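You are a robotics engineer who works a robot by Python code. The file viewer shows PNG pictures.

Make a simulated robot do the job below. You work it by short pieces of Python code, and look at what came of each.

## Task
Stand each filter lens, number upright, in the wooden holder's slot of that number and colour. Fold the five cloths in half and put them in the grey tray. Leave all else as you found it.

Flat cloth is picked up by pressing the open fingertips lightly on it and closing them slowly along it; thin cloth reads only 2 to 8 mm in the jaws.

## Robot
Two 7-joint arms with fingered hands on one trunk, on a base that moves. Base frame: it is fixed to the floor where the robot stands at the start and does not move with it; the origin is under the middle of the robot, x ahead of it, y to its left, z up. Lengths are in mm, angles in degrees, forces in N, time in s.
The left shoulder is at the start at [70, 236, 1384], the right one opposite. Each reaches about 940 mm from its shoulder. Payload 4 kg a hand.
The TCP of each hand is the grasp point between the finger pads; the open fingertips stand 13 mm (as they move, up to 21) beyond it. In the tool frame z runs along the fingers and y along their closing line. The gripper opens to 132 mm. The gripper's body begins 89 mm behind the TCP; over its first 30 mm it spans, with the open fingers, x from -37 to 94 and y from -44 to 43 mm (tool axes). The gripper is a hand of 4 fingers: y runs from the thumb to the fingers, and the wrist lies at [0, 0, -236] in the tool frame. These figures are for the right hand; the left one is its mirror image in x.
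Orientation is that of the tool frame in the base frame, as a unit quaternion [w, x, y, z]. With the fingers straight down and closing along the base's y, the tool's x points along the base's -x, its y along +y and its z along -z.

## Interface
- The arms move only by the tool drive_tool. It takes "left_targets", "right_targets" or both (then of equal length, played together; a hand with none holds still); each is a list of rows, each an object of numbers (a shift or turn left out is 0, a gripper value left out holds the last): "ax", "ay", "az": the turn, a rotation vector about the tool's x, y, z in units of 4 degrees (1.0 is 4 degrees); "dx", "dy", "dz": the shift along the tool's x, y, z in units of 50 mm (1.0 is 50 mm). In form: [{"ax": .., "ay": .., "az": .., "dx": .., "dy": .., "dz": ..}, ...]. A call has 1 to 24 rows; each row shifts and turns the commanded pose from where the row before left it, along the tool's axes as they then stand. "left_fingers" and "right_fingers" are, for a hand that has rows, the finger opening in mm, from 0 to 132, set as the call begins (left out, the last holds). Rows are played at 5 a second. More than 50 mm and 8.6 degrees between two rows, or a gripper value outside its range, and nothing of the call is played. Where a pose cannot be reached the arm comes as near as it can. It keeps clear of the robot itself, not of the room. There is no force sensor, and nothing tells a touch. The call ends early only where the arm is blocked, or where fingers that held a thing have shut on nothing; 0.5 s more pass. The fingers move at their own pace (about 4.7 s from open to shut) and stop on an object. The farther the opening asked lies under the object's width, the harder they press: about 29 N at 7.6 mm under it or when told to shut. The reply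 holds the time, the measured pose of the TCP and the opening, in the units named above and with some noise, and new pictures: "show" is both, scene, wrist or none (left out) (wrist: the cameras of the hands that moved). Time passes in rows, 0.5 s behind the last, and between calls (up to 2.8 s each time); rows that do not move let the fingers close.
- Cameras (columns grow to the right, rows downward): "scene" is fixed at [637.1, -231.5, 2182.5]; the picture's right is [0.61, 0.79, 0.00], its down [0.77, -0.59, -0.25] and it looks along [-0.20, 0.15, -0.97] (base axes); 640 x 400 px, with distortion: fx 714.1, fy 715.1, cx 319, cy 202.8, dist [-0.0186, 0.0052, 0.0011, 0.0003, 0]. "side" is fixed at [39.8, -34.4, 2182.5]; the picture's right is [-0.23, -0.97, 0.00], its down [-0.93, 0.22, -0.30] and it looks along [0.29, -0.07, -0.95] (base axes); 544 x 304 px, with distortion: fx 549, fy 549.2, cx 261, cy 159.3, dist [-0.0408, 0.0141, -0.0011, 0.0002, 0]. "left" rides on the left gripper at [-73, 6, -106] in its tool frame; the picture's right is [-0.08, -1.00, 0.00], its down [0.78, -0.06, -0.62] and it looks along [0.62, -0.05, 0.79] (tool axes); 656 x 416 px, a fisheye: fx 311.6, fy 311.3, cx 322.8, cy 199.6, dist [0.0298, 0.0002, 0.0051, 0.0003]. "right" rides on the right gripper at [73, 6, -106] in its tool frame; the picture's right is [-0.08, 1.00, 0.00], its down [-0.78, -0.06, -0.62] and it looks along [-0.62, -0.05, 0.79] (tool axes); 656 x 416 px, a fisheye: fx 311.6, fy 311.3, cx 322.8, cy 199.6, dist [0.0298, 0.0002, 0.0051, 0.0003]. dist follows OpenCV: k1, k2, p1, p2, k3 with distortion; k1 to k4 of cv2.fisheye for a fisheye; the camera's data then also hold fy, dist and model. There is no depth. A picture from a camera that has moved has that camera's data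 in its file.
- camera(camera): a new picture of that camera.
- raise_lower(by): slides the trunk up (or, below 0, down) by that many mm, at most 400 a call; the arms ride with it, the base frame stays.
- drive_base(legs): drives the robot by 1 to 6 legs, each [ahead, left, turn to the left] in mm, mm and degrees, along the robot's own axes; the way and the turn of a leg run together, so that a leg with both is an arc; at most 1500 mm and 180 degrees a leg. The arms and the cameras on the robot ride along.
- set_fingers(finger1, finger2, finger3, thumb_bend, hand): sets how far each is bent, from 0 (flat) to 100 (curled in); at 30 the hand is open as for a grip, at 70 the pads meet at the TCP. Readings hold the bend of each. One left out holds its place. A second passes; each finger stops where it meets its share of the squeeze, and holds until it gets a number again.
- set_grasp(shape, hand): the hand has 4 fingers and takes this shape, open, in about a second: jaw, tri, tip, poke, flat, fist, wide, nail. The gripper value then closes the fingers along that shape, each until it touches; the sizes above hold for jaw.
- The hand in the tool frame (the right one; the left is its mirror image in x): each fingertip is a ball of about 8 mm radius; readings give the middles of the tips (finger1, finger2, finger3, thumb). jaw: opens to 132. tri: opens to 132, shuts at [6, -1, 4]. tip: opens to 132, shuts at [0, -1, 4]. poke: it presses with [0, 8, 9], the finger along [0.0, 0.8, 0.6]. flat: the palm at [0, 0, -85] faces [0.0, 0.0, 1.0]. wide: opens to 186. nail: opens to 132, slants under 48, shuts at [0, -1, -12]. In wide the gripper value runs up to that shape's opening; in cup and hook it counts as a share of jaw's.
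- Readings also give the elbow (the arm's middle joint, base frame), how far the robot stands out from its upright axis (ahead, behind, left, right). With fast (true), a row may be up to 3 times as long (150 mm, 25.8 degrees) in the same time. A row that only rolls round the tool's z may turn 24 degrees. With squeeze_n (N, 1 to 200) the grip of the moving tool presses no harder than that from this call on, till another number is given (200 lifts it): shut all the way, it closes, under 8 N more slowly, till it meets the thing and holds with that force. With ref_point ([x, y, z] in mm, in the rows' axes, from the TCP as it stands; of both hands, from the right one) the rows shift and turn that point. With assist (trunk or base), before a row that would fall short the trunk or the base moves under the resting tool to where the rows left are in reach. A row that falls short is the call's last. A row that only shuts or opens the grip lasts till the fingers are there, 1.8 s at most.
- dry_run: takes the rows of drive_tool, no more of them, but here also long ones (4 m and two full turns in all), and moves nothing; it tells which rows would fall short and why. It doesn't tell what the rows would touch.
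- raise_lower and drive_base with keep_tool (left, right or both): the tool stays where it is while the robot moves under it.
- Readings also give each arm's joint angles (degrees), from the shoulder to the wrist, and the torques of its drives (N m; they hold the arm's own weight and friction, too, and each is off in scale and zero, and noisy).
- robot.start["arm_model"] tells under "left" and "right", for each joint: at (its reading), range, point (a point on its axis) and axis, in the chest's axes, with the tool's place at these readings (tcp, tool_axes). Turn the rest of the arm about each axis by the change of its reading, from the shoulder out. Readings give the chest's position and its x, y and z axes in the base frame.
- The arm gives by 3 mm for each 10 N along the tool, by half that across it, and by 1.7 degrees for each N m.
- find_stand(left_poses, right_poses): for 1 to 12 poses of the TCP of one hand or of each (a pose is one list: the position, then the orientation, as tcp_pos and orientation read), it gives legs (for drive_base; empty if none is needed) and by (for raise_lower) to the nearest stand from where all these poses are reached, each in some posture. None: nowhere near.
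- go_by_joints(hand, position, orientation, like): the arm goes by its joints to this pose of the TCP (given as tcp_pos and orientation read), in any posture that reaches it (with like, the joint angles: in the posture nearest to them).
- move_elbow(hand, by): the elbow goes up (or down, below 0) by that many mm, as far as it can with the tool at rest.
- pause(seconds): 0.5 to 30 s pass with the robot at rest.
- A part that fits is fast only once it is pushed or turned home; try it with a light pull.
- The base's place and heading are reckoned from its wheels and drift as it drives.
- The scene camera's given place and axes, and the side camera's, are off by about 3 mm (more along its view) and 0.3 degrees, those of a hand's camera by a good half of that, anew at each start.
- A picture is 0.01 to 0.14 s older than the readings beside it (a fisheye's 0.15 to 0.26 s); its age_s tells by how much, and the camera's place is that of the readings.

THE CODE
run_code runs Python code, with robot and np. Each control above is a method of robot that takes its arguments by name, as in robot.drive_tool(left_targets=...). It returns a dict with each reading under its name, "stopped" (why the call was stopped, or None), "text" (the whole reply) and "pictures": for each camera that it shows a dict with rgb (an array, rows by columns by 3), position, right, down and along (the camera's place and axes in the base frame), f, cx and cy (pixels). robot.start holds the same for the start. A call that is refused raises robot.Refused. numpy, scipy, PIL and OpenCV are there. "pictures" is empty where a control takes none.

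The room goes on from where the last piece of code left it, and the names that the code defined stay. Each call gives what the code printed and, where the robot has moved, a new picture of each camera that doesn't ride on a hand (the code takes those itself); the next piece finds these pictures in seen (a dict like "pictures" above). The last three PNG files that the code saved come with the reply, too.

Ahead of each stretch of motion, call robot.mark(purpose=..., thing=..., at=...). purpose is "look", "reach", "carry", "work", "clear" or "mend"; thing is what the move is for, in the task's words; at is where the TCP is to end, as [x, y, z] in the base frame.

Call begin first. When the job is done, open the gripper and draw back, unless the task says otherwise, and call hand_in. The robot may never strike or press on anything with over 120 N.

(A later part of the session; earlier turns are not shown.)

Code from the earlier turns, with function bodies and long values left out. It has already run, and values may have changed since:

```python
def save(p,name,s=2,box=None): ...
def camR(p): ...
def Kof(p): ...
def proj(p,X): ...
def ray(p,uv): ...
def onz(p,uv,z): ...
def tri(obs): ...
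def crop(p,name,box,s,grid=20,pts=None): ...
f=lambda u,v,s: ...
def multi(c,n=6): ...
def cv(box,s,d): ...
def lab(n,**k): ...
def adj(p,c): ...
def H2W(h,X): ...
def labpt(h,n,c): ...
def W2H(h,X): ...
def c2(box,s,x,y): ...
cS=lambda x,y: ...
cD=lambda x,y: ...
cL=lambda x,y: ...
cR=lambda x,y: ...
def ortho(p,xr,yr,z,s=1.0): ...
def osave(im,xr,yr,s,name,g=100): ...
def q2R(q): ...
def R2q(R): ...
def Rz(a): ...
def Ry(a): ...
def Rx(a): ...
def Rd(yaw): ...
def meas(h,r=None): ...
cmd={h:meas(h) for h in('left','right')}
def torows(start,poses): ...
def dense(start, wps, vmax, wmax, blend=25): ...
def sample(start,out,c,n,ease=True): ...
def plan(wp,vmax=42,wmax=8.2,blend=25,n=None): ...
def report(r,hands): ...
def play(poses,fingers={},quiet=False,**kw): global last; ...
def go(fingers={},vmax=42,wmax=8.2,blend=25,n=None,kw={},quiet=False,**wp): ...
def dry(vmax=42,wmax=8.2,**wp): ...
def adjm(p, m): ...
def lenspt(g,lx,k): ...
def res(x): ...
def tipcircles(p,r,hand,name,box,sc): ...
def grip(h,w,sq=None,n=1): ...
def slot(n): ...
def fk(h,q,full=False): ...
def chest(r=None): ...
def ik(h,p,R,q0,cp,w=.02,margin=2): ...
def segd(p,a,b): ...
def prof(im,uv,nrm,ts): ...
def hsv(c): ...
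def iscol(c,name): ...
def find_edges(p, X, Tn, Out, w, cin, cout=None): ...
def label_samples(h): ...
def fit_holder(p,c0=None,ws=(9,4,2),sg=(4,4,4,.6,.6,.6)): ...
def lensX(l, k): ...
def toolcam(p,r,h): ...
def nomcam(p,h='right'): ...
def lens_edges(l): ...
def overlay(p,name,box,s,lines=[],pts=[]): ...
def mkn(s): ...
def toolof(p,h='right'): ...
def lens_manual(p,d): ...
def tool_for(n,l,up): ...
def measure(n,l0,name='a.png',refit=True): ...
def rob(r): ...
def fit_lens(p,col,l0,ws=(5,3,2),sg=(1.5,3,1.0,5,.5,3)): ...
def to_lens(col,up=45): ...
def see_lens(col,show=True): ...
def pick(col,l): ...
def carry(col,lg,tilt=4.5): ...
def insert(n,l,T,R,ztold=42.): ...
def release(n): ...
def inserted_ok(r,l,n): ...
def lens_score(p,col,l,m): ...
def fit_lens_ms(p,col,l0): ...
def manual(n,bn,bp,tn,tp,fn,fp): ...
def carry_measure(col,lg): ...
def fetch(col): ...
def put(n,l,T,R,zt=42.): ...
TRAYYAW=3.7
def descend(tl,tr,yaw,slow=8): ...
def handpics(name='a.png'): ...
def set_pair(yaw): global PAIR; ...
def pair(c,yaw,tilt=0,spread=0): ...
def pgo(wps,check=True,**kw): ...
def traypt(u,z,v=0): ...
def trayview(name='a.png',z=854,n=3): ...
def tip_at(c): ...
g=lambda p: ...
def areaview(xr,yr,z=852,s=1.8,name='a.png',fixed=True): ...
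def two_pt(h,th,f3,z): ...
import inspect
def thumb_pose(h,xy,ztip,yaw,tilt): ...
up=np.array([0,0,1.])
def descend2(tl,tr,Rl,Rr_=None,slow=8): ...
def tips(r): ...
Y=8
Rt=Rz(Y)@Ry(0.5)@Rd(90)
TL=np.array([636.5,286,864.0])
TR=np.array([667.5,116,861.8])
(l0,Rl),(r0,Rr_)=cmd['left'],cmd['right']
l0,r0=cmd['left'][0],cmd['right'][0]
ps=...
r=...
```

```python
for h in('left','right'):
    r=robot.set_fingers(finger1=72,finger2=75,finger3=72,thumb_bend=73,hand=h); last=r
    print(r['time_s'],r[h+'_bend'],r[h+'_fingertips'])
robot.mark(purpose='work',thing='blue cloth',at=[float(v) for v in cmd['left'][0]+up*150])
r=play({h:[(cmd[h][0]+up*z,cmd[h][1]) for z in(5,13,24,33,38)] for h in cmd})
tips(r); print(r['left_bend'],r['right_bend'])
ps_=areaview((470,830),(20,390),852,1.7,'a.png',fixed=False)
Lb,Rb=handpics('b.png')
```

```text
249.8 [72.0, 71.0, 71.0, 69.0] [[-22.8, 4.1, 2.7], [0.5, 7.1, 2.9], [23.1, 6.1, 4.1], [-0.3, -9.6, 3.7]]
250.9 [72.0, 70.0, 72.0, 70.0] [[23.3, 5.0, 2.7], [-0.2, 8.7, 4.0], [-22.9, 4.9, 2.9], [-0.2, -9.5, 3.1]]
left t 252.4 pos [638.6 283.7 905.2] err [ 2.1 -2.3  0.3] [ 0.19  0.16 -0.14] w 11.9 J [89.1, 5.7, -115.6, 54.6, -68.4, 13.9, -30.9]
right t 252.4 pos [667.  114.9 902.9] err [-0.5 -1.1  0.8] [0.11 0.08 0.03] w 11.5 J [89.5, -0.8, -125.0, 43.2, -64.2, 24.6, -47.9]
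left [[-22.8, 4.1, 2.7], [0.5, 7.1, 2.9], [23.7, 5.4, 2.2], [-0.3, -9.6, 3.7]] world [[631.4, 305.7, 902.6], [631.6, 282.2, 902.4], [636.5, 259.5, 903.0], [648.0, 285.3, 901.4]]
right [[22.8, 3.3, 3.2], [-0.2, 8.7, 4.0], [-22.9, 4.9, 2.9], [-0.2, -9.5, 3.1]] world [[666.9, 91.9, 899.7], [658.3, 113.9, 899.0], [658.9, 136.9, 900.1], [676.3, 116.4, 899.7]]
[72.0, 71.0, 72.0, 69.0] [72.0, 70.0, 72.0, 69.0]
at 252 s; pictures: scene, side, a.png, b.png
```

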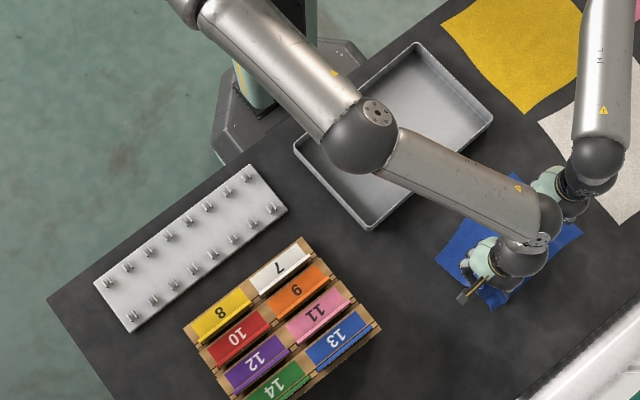

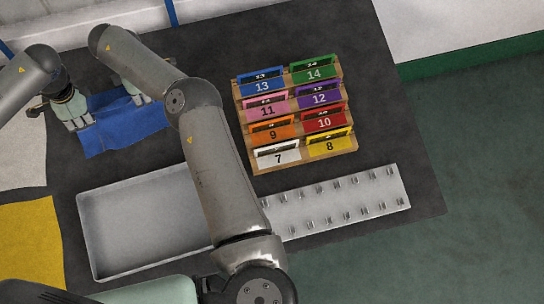

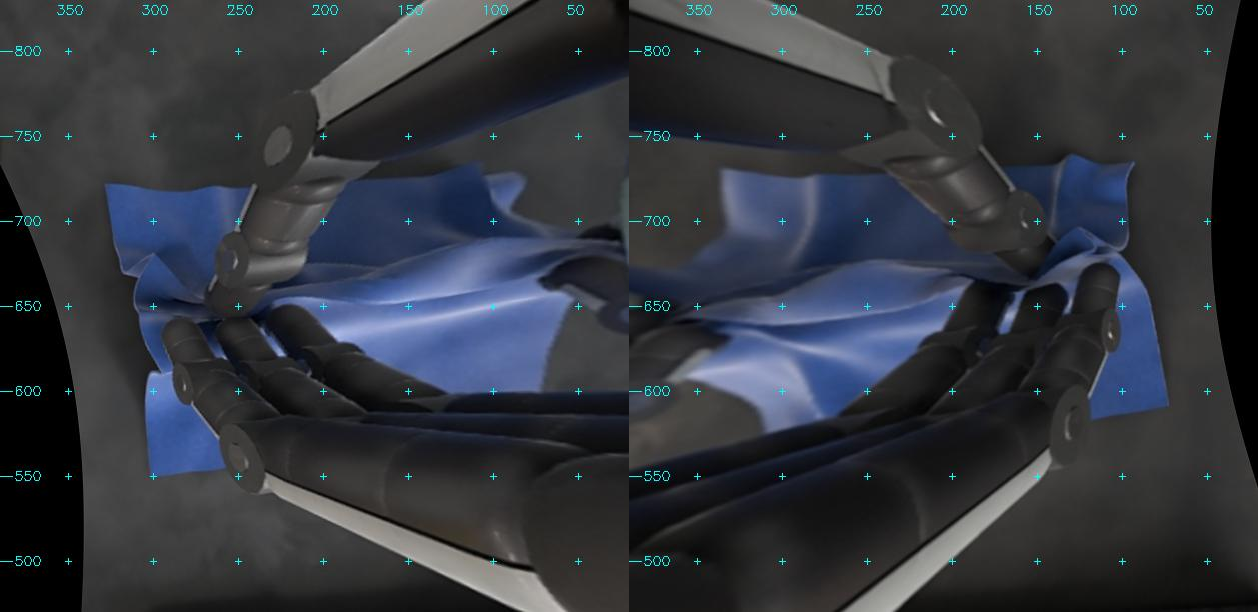

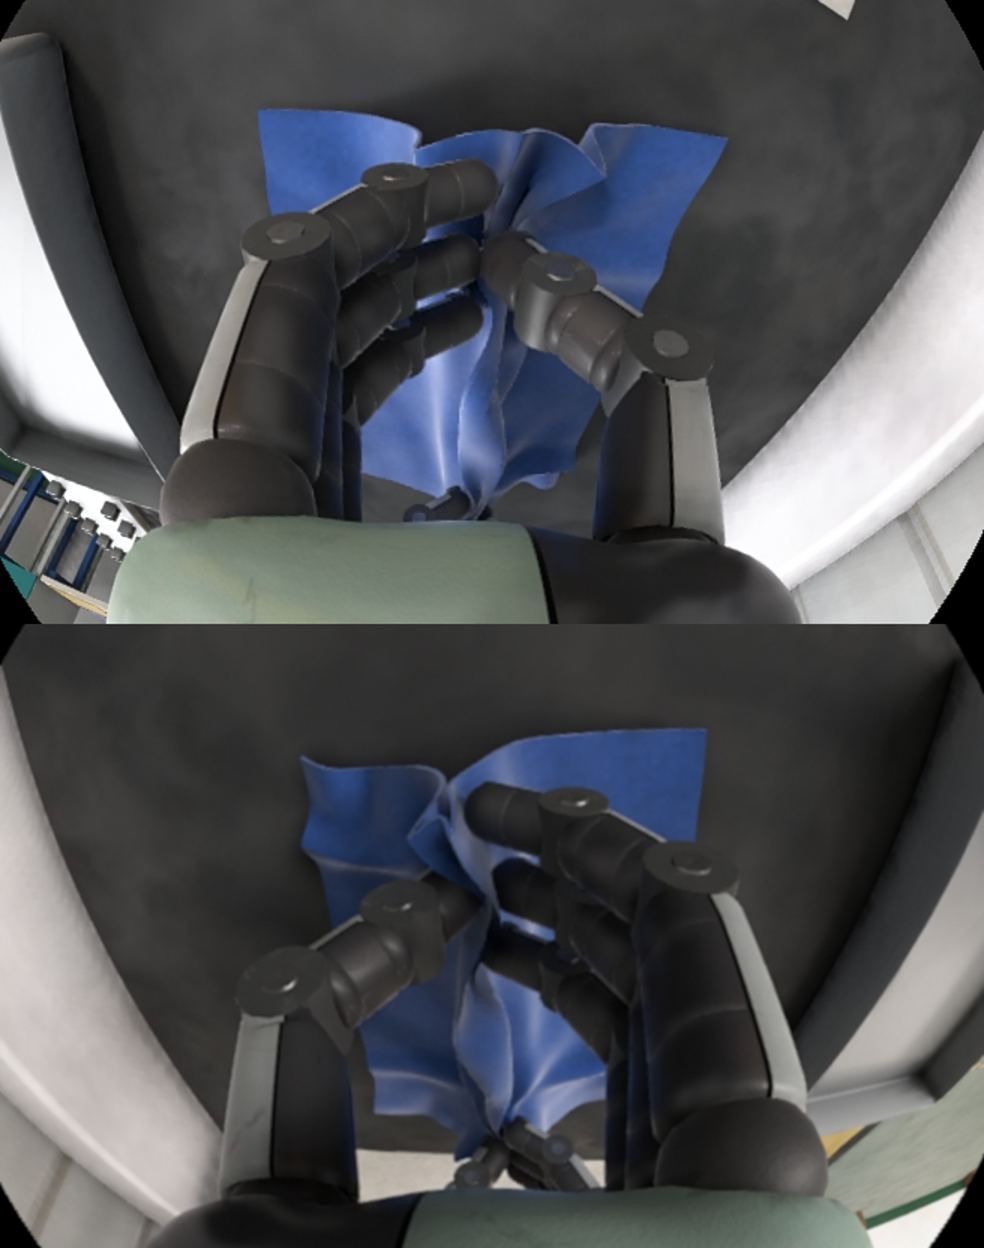

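```python
c=set_pair(9.5); print(c,PAIR)
Y=TRAYYAW
robot.mark(purpose='carry',thing='blue cloth',at=[float(v) for v in traypt(90,1015)])
r=pgo([pair(np.r_[c[:2],1015],9.5,0,5),pair(traypt(90,1015),Y,0,5)],vmax=28,blend=25)
tips(r)
Lb,Rb=handpics('b.png')
```

```text
[652.  201.  903.5] {'left': (array([-1.26, 86.39,  1.4 ]), array([[-0.03, -1.  , -0.01],
       [-1.  ,  0.03,  0.  ],
       [ 0.  ,  0.01, -1.  ]])), 'right': (array([  1.26, -86.39,  -1.4 ]), array([[-0.03, -1.  , -0.01],
       [-1.  ,  0.03,  0.  ],
       [ 0.  ,  0.01, -1.  ]]))}
left t 256.4 pos [ 435.8  250.7 1016.8] err [ 0.98 -1.73  0.4 ] [0.17 0.15 0.07] w 11.9 J [107.6, 18.4, -111.3, 114.3, -69.2, 9.3, 6.3]
right t 256.4 pos [ 447.7   73.7 1014.6] err [-1.1  -1.48  1.  ] [ 0.09 -0.09  0.23] w 11.9 J [109.5, 29.4, -115.4, 118.1, -68.4, 8.0, -5.7]
left [[-22.8, 4.1, 2.7], [0.5, 7.1, 2.9], [23.7, 5.4, 2.2], [-0.3, -9.6, 3.7]] world [[430.8, 273.3, 1014.2], [428.7, 249.9, 1014.0], [431.3, 226.8, 1014.6], [445.3, 251.4, 1013.0]]
right [[22.8, 3.3, 3.2], [-0.7, 7.5, 2.5], [-22.9, 4.9, 2.9], [-0.2, -9.5, 3.1]] world [[445.3, 50.8, 1011.4], [440.2, 74.1, 1012.2], [441.8, 96.4, 1011.8], [457.2, 74.3, 1011.4]]
at 257 s; pictures: scene, side, b.png
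```

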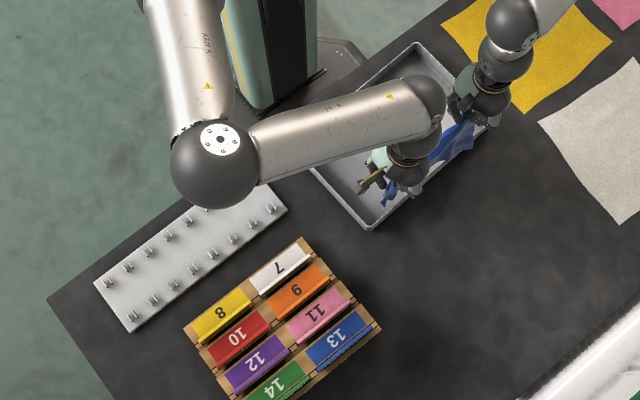

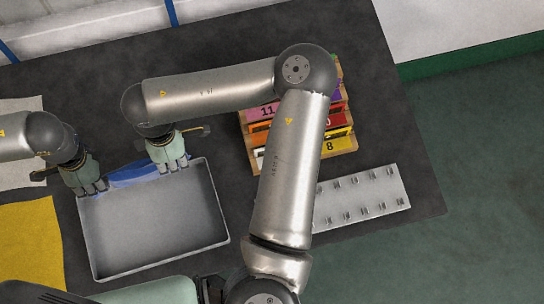

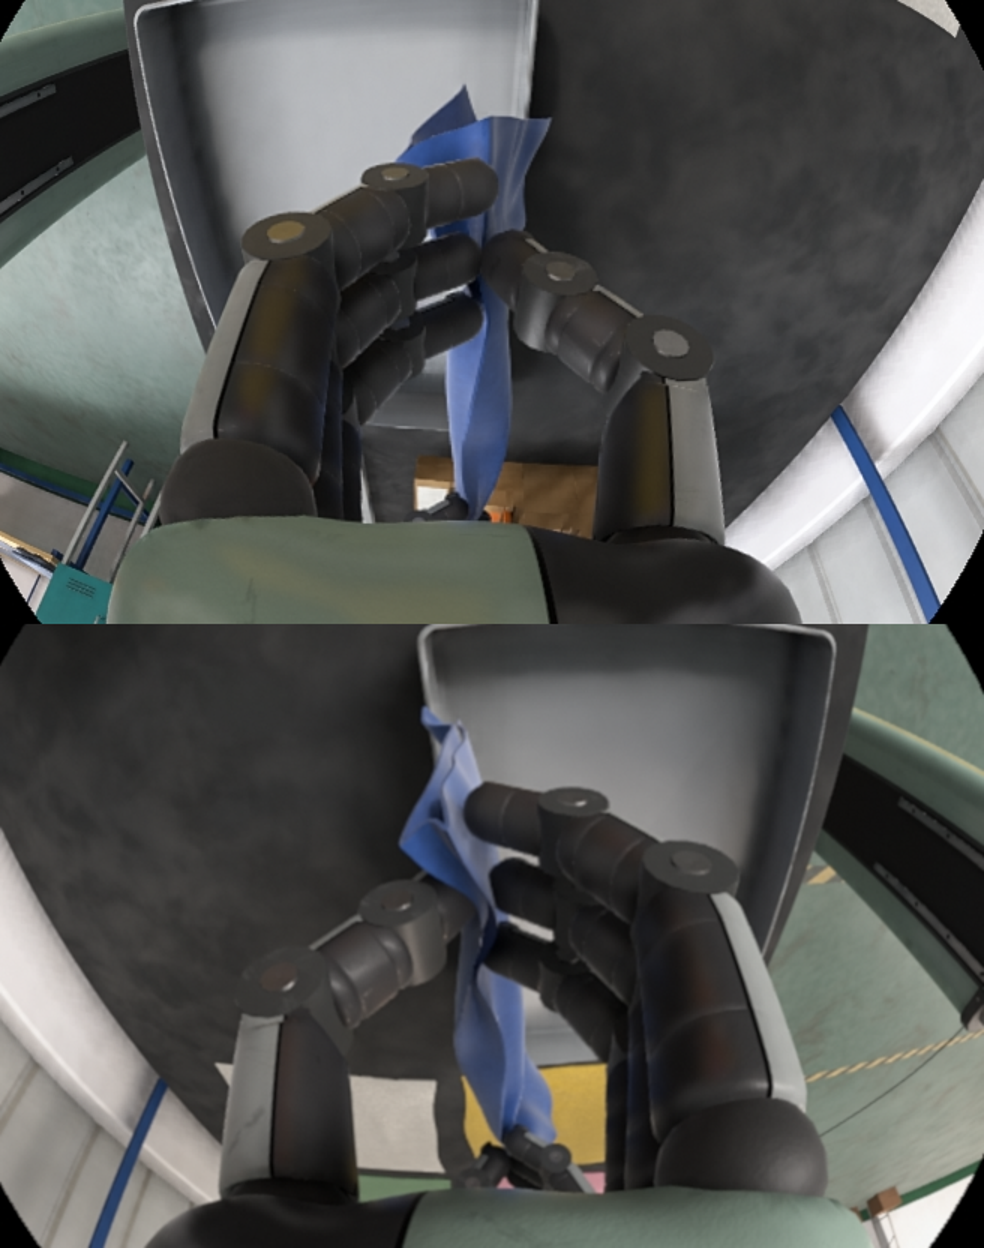

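```python
robot.mark(purpose='carry',thing='blue cloth',at=[float(v) for v in traypt(-25,879)])
r=pgo([pair(traypt(76,975),Y,0,5),pair(traypt(50,940),Y,-4,5),pair(traypt(12,902),Y,-8,5),pair(traypt(-25,880),Y,-10,5)],vmax=16)
tips(r)
trayview('a.png'); Lb,Rb=handpics('b.png')
```

```text
left t 260.5 pos [322.2 244.2 882.2] err [ 2.14 -0.81  0.8 ] [-0.05  0.17  0.07] w 11.9 J [91.2, 6.2, -122.5, 127.2, -67.6, -26.1, 30.1]
right t 260.5 pos [334.5  66.6 879.5] err [ 0.46 -1.16  0.9 ] [0.19 0.41 0.09] w 11.9 J [91.5, 25.2, -126.6, 133.4, -62.8, -32.0, 10.7]
left [[-22.8, 4.1, 2.7], [0.5, 7.1, 2.9], [23.7, 5.4, 2.2], [-0.3, -9.6, 3.7]] world [[317.7, 266.8, 879.0], [315.7, 243.5, 878.2], [318.2, 220.3, 879.1], [332.3, 244.9, 880.1]]
right [[22.8, 3.3, 3.2], [-0.7, 7.5, 2.5], [-22.9, 4.9, 2.9], [0.1, -10.0, 3.4]] world [[332.7, 43.7, 875.6], [327.5, 67.0, 875.9], [329.2, 89.3, 876.0], [344.9, 66.9, 877.7]]
at 261 s; pictures: scene, side, a.png, b.png
```

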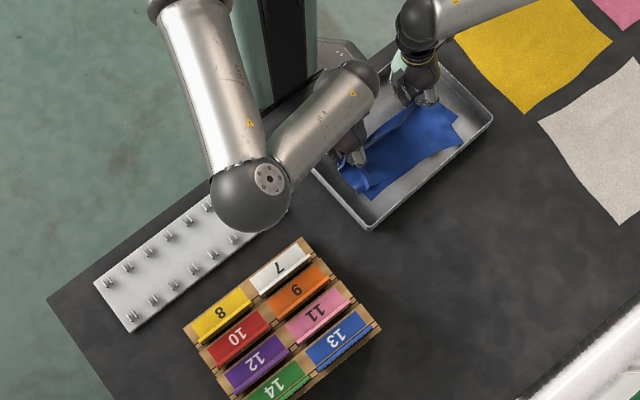

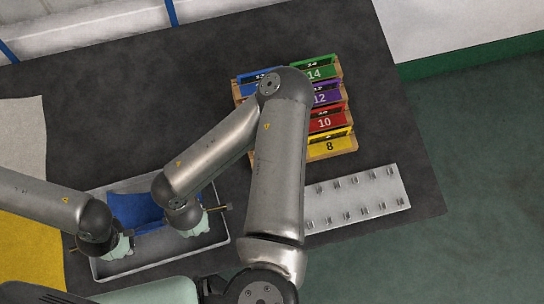

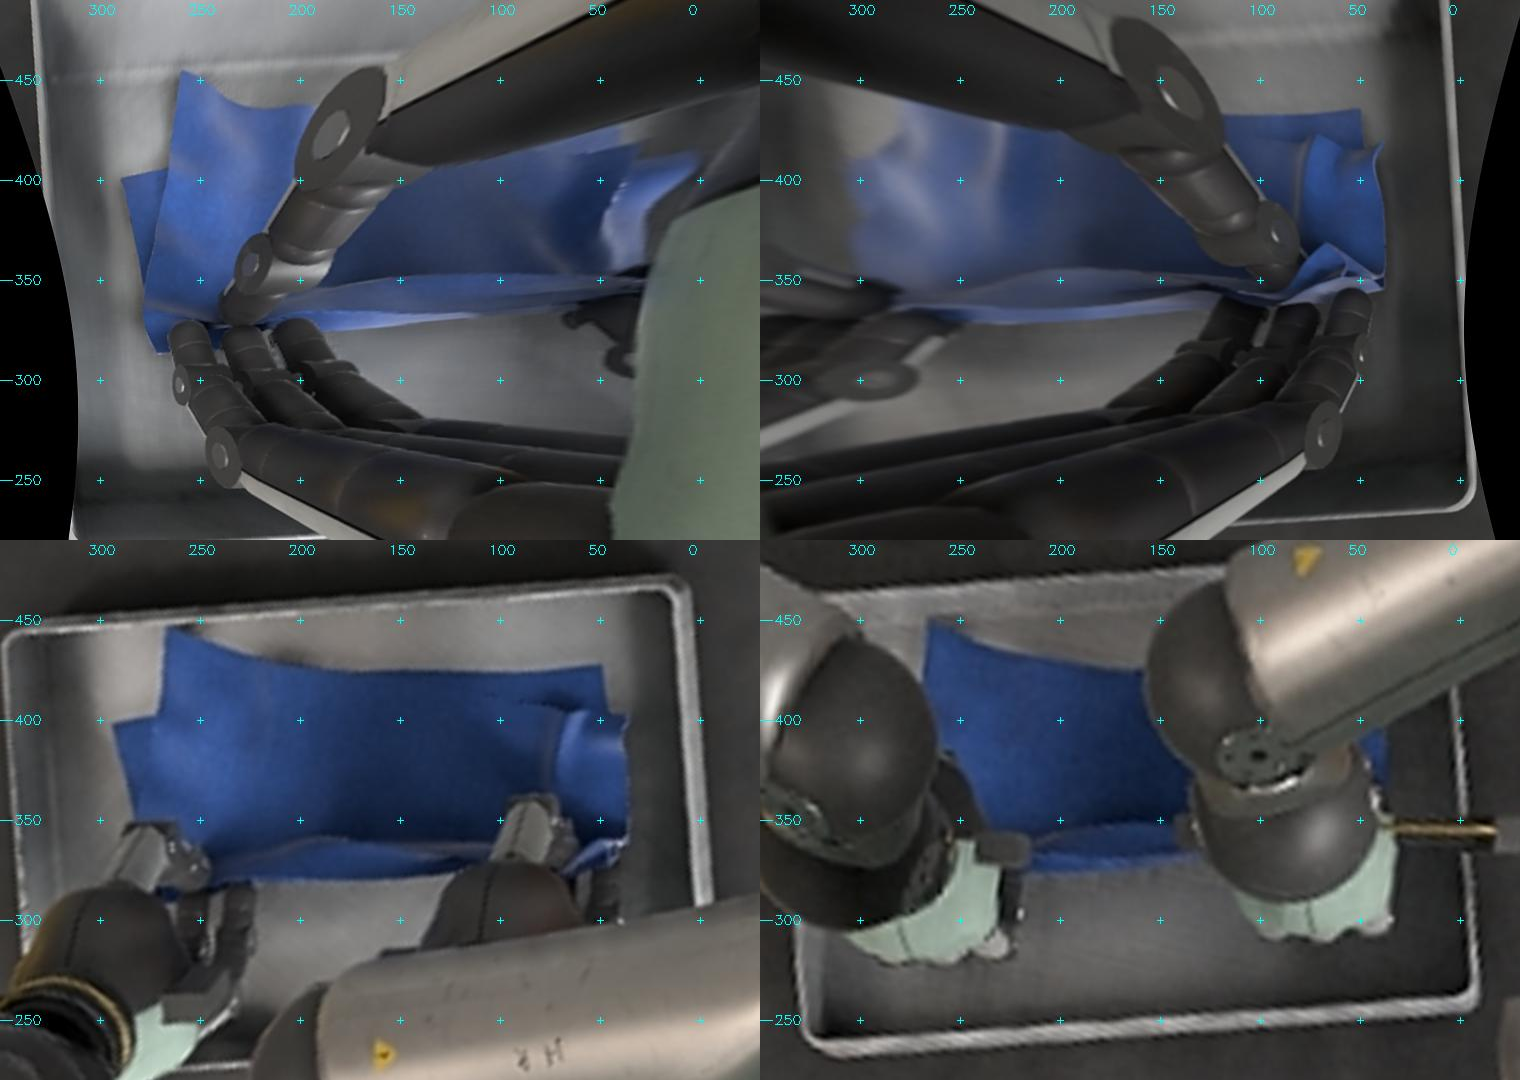

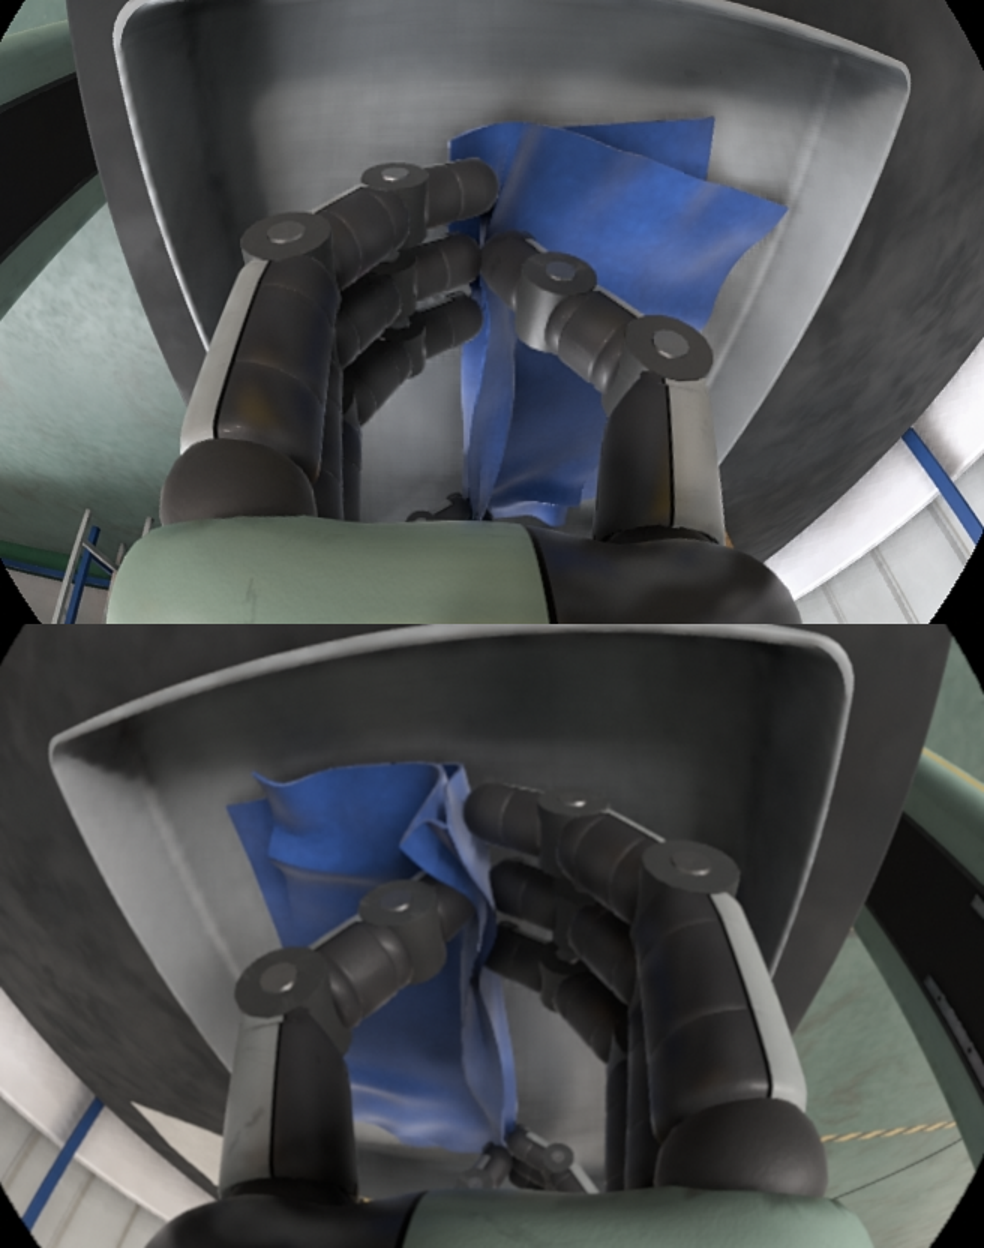

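```python
robot.mark(purpose='clear',thing='blue cloth',at=[float(v) for v in traypt(-20,950)])
r=pgo([pair(traypt(-34,877),Y,-8,5)],n=3,quiet=True)
r=pgo([pair(traypt(-38,879),Y,-4,5)],n=5,fingers={'left':34,'right':34})
r=pgo([pair(traypt(-44,900),Y,-4,5),pair(traypt(-40,945),Y,-4,5)],vmax=22,blend=15)
Lb,Rb,Sn=trayview('a.png'); Lb,Rb=handpics('b.png')
```

```text
left t 263.0 pos [310.2 243.  880.8] err [ 3.11 -1.17  0.4 ] [ 0.15 -0.23  0.07] w 33.1 J [90.3, 8.7, -121.4, 125.9, -65.4, -21.0, 25.5]
right t 263.0 pos [322.2  65.9 878.6] err [ 1.13 -1.02  1.  ] [ 0.15 -0.07 -0.01] w 32.8 J [91.7, 26.0, -126.3, 131.9, -61.3, -25.4, 8.0]
left t 264.4 pos [307.6 243.4 946.6] err [ 2.51 -0.64  0.2 ] [ 0.31  0.1  -0.  ] w 33.5 J [98.6, 9.8, -114.7, 133.1, -69.3, -12.0, 31.8]
right t 264.4 pos [319.6  65.8 944.7] err [ 0.52 -0.99  1.1 ] [ 0.31 -0.06  0.16] w 33.1 J [100.4, 27.6, -120.6, 140.0, -66.6, -16.7, 15.3]
at 264 s; pictures: scene, side, a.png, b.png
```

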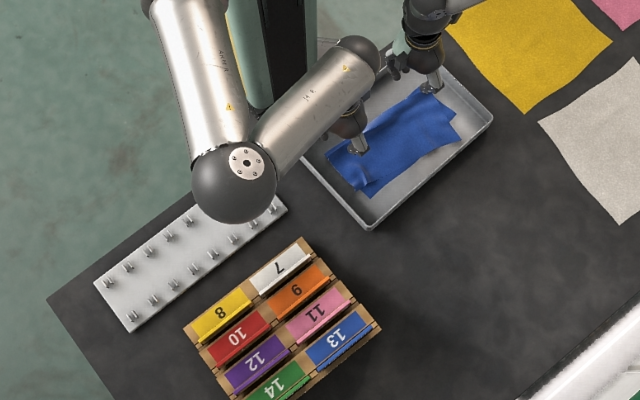

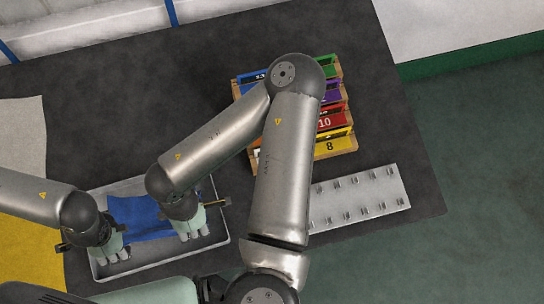

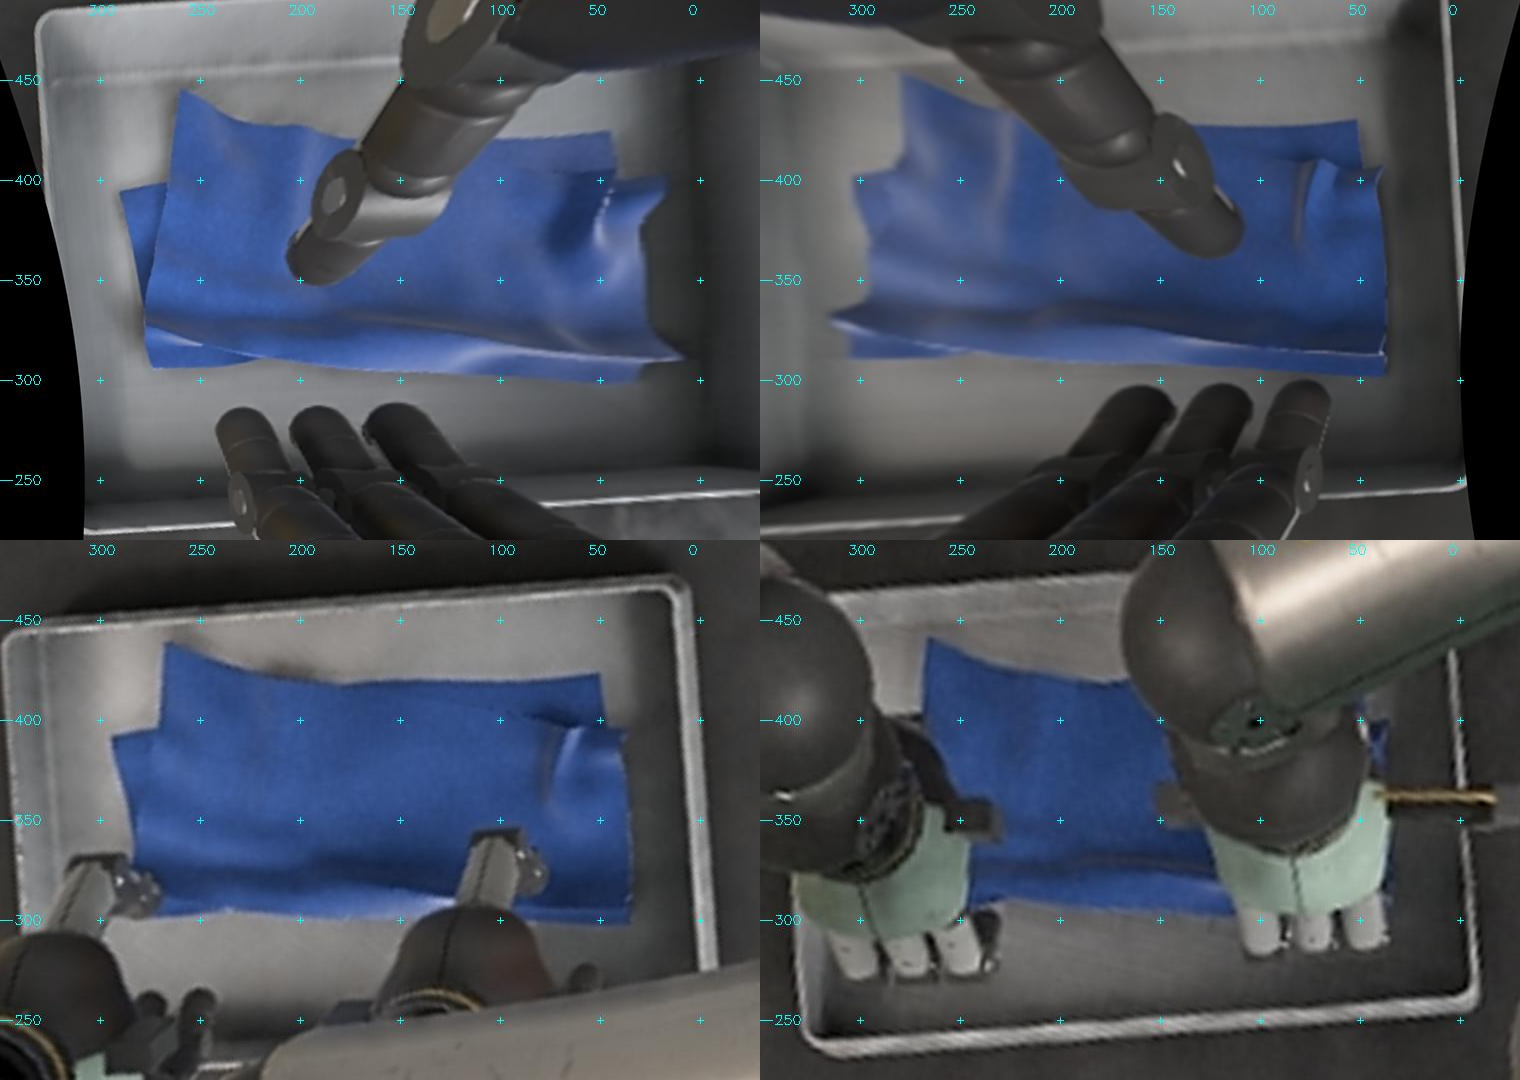

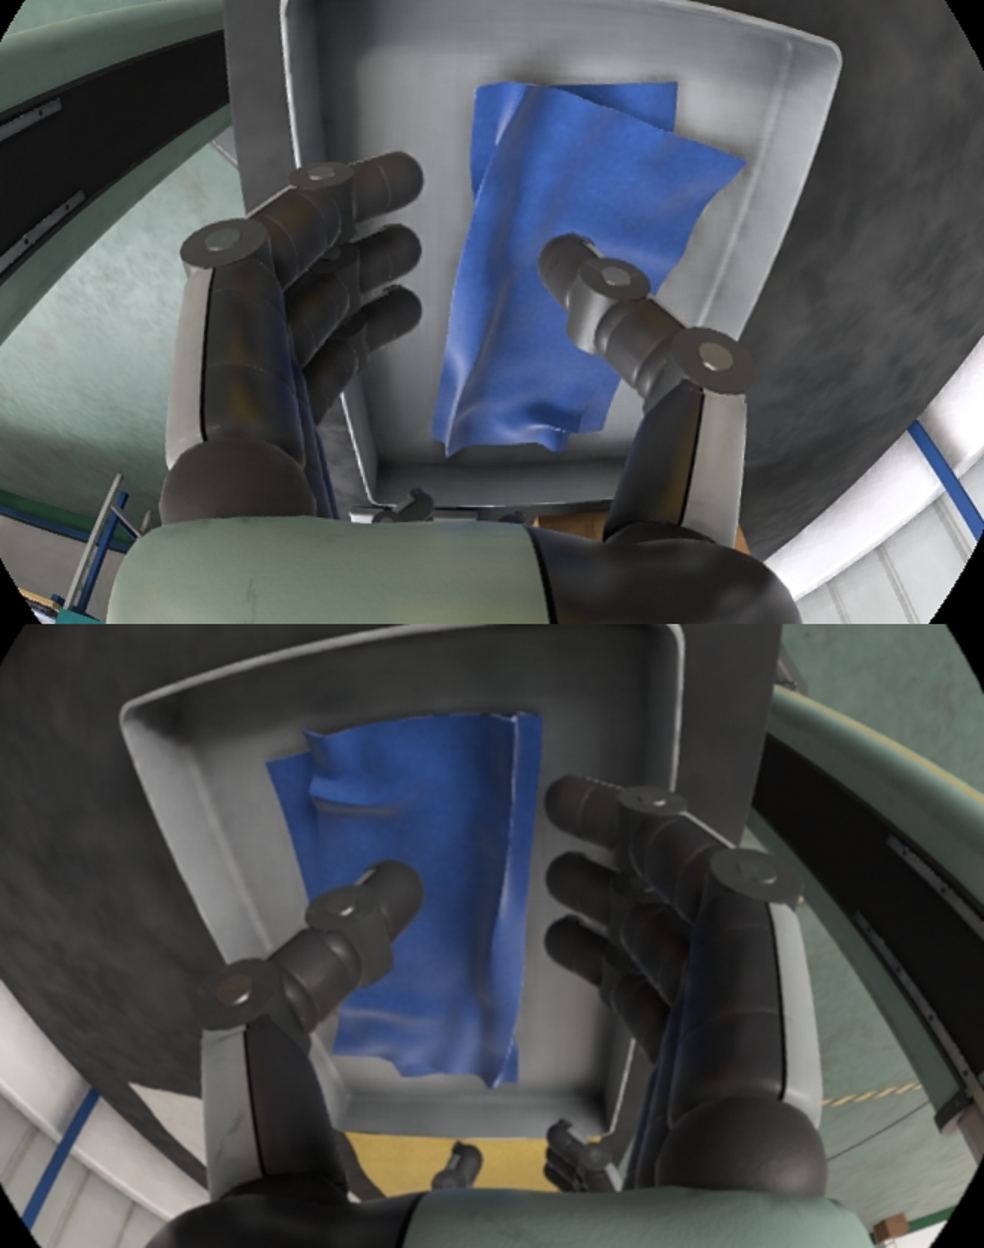

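```python
def fpose(h,k,P,R,w):
    # pose that puts fingertip k (1..3) at P
    sx=(-1 if h=='left' else 1)*(23,0,-23)[k-1]
    return np.array(P,float)-R@np.array([sx,8+w/2,5.]),R
RLp=Rz(-8)@Rx(-9)@Ry(-25)@Rd(90); RRp=Rz(2)@Ry(-25)@Rd(90)
FL=np.array([429,252,864.5]); FR=np.array([280,68,871.5])
robot.mark(purpose='mend',thing='blue cloth',at=[float(v) for v in fpose('left',1,FL,RLp,110)[0]])
W={'left':[fpose('left',1,FL+[-10,0,55],RLp,110),fpose('left',1,FL+[0,0,22],RLp,110)],'right':[fpose('right',2,FR+[0,0,62],RRp,110),fpose('right',2,FR+[0,0,40],RRp,110)]}
ps=plan(W,vmax=20,blend=15,n=13)
d=robot.dry_run(**{h+'_targets':torows(cmd[h],p) for h,p in ps.items()}); print(d['text'])
print(np.round([p[0] for p in ps['right']])); print(np.round([p[0] for p in ps['left']]))
```

```text
every row is in reach
left fingertips at the last pose, as now bent (base frame): [[466.0, 249.0, 903.0], [463.0, 226.0, 906.0], [460.0, 204.0, 910.0], [509.0, 223.0, 929.0]]
right fingertips at the last pose, as now bent (base frame): [[315.0, 46.0, 928.0], [315.0, 69.0, 928.0], [314.0, 92.0, 928.0], [360.0, 70.0, 951.0]]
[[320.  67. 945.]
 [321.  67. 946.]
 [323.  68. 949.]
 [325.  68. 951.]
 [326.  68. 953.]
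 [328.  69. 956.]
 [330.  69. 958.]
 [332.  69. 959.]
 [333.  70. 959.]
 [335.  70. 956.]
 [335.  70. 950.]
 [335.  70. 945.]
 [335.  70. 943.]]
[[312. 243. 947.]
 [326. 242. 947.]
 [343. 240. 948.]
 [360. 238. 949.]
 [378. 236. 950.]
 [395. 235. 950.]
 [412. 233. 951.]
 [429. 231. 952.]
 [446. 229. 953.]
 [463. 228. 953.]
 [475. 227. 941.]
 [479. 227. 927.]
 [481. 227. 921.]]
at 264 s; pictures: scene, side
```

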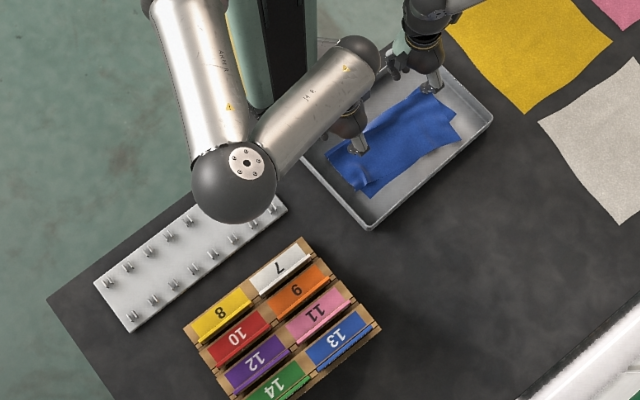

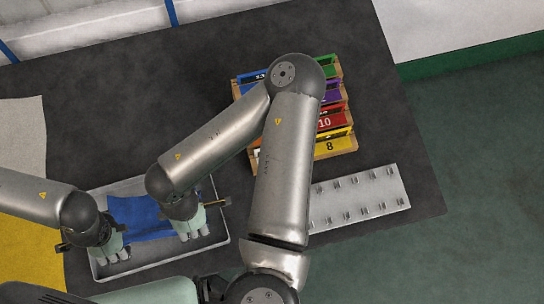

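```python
r=play(ps,{'left':110,'right':110})
tips(r)
Lb,Rb,Sn=trayview('a.png'); Lb,Rb=handpics('b.png')
```

```text
left t 267.6 pos [483.1 226.3 920.7] err [ 2.13 -0.38 -0.17] [ 0.13  0.06 -0.06] w 108.4 J [94.7, 21.7, -120.9, 118.3, -49.6, -33.5, -8.1]
right t 267.6 pos [332.2  70.5 935.3] err [-2.75  0.58 -7.36] [-0.44  7.91  0.1 ] w 110.2 J [94.1, 20.4, -120.5, 143.6, -78.1, -35.6, 31.0]
left [[-22.6, 62.8, 5.8], [-0.1, 63.3, 4.8], [23.3, 63.2, 6.1], [0.2, -65.5, 3.8]] world [[431.6, 251.2, 885.9], [427.6, 229.4, 890.0], [425.0, 206.2, 892.5], [544.0, 221.3, 944.6]]
right [[22.8, 62.6, 6.3], [0.1, 62.9, 5.7], [-22.9, 62.8, 6.2], [-0.3, -65.5, 2.7]] world [[275.1, 45.5, 910.9], [273.8, 68.2, 911.4], [273.2, 91.2, 910.9], [395.5, 73.2, 952.0]]
at 268 s; pictures: scene, side, a.png, b.png
```

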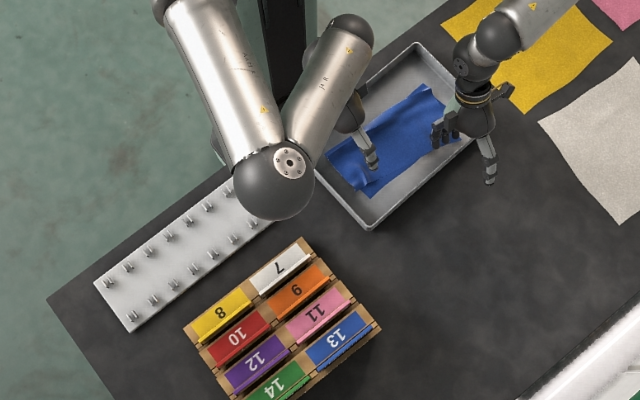

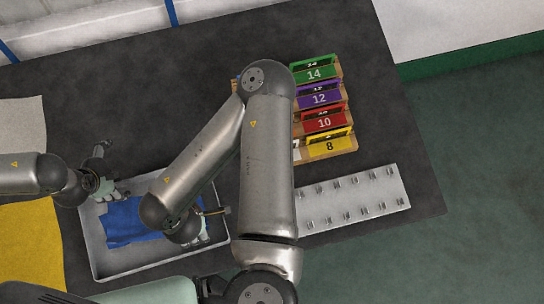

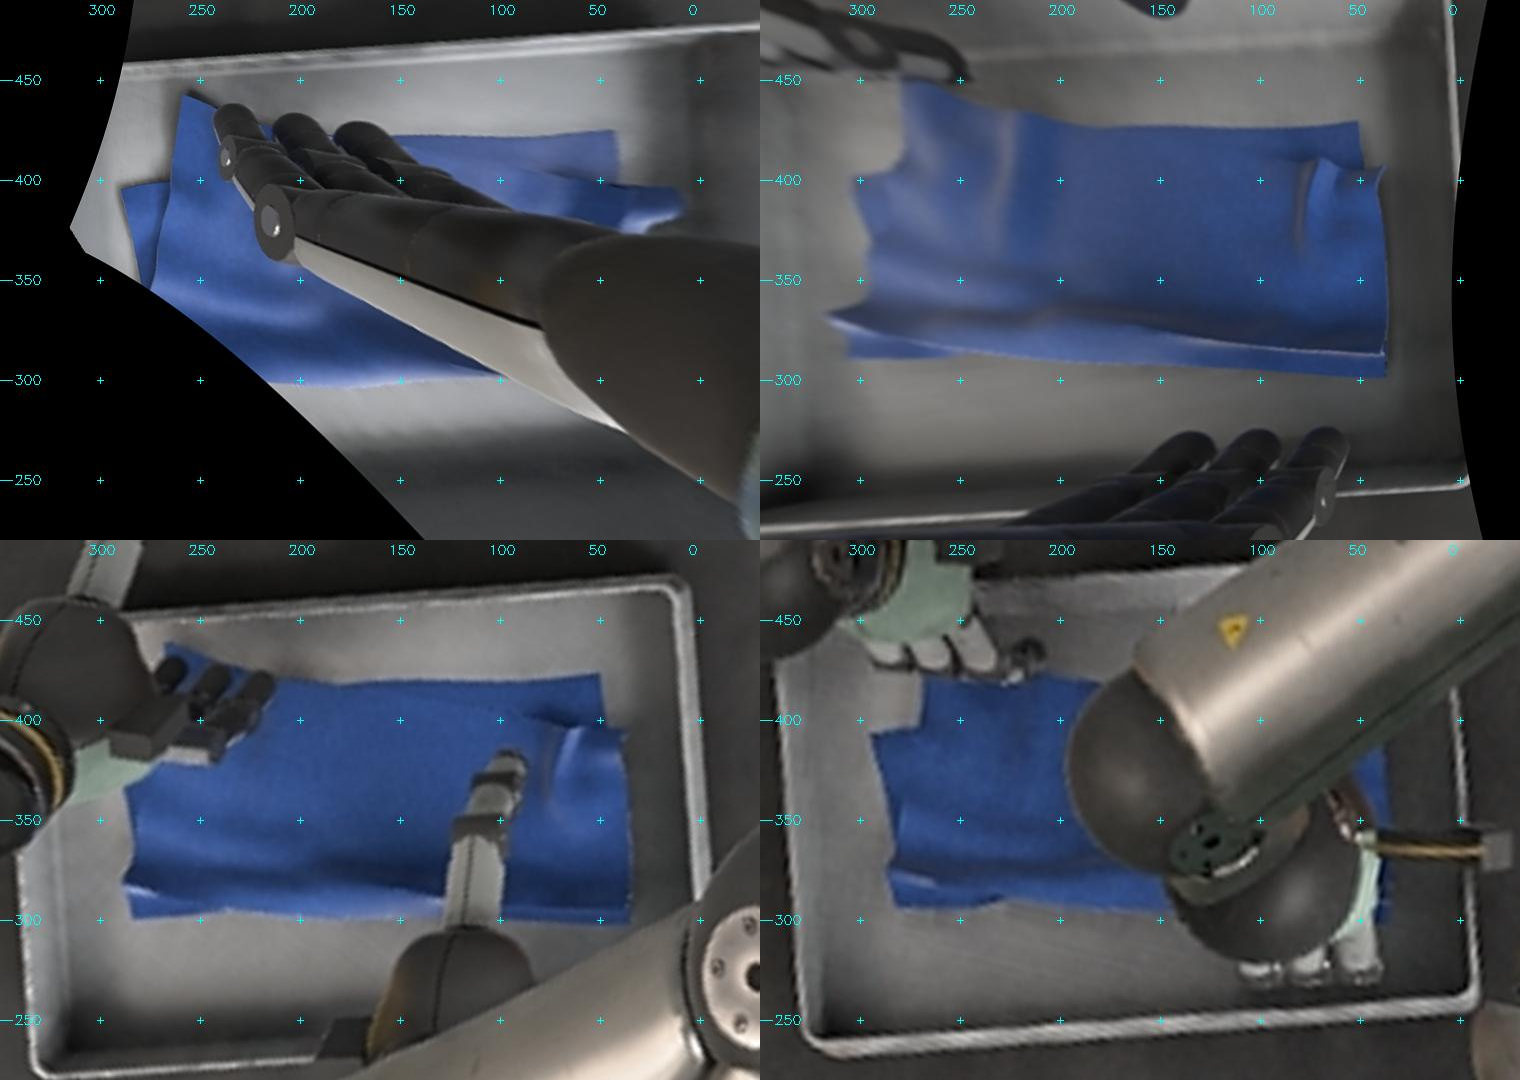

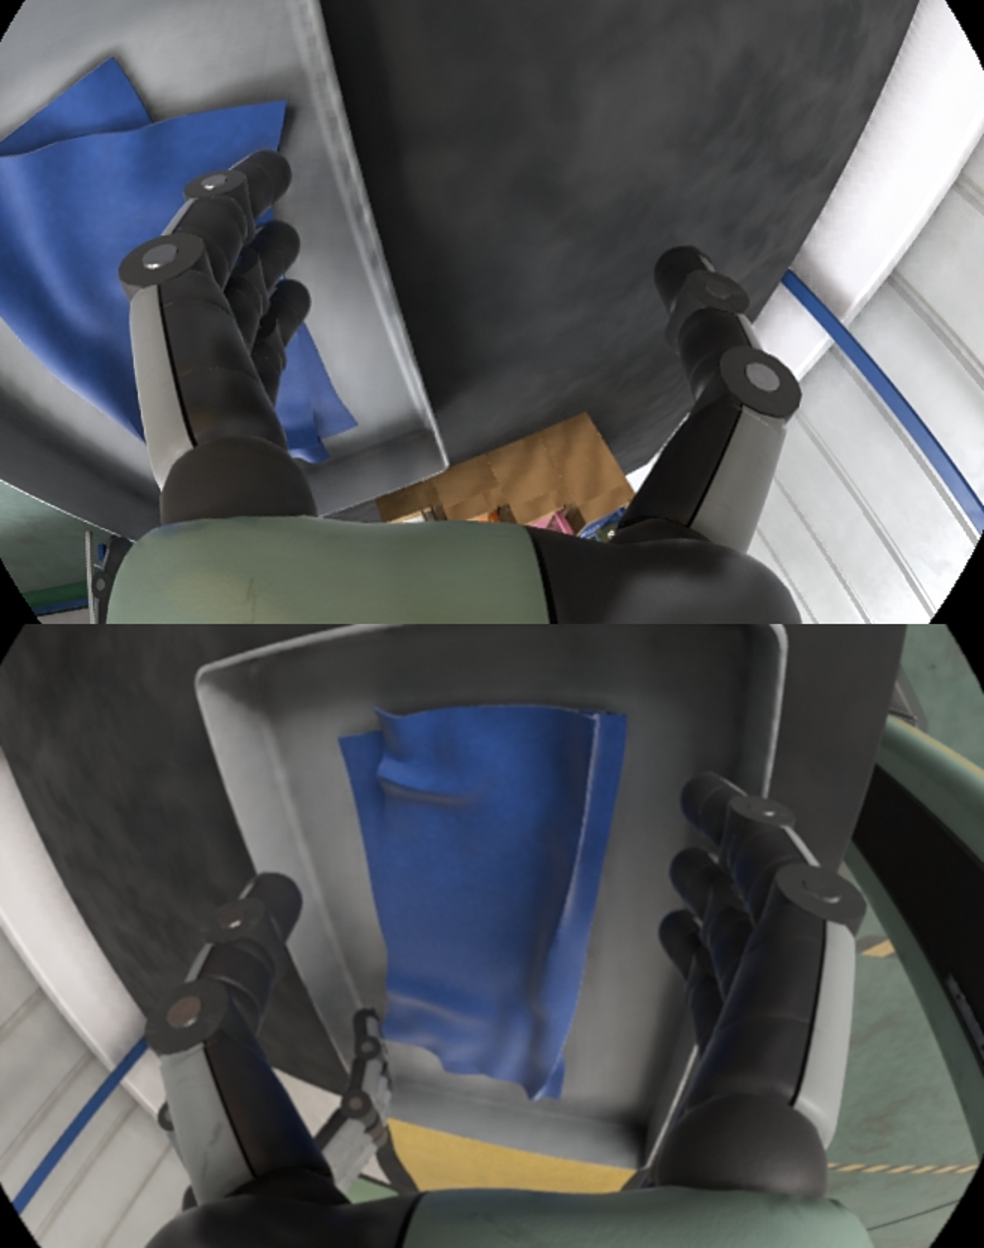

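```python
print(r['text']); print(r['stopped'])
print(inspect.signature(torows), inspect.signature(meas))
```

```text
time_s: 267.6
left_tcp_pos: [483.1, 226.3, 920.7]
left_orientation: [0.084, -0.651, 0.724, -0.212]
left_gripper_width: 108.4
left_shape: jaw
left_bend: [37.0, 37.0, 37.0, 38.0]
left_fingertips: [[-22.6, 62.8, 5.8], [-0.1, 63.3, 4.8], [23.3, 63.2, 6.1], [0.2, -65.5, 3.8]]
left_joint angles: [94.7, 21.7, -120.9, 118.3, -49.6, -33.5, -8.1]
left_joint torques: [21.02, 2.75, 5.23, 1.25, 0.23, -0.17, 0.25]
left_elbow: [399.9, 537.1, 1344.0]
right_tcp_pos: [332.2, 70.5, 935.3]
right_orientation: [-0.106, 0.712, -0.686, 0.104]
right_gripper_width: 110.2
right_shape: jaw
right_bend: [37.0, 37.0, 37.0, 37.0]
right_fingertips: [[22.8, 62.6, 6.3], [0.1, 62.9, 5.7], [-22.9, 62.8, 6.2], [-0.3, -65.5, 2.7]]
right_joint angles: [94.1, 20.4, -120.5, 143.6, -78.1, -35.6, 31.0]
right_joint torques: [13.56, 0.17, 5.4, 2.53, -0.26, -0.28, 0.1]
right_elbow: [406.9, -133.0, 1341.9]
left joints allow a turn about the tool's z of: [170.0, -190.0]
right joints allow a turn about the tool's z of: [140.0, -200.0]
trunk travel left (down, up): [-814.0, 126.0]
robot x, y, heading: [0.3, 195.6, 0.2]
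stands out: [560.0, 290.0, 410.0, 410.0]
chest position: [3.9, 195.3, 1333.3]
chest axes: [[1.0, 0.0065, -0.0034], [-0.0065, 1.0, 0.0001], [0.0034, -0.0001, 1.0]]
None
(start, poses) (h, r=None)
at 268 s; pictures: none, as the robot has not moved
```

```python
RRq=Rz(2)@Ry(-16)@Rd(90)
FL=np.array([427.5,253,864.5])
pl=[fpose('left',1,FL+up*z,RLp,110) for z in(15,9,4.5,1.5,0)]
pr=plan({'right':[fpose('right',2,FR+[2,0,26],RRq,110)]},n=5)['right']
r=play({'left':pl,'right':pr}); tips(r)
Lb,Rb,Sn=trayview('a.png')
```

```text
left t 269.0 pos [482.  226.6 901.7] err [ 2.53 -1.08  2.83] [0.22 0.47 0.01] w 108.0 J [92.4, 21.3, -122.0, 116.2, -47.5, -34.3, -10.2]
right t 269.0 pos [334.6  70.1 911.5] err [-6.55  0.03 -8.17] [-0.59  8.04  0.07] w 110.2 J [94.4, 25.3, -122.0, 136.1, -67.9, -26.1, 14.9]
left [[-23.4, 62.2, 5.5], [-0.1, 63.3, 4.8], [23.3, 63.2, 6.1], [0.2, -65.5, 3.8]] world [[430.7, 252.3, 867.7], [426.3, 229.7, 871.4], [423.7, 206.5, 873.9], [543.1, 221.6, 925.1]]
right [[22.8, 62.6, 6.3], [0.1, 62.9, 5.7], [-22.9, 62.8, 6.2], [-0.3, -65.5, 2.7]] world [[274.3, 45.0, 896.7], [273.1, 67.7, 897.2], [272.5, 90.7, 896.6], [399.8, 72.8, 917.9]]
at 269 s; pictures: scene, side, a.png
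```

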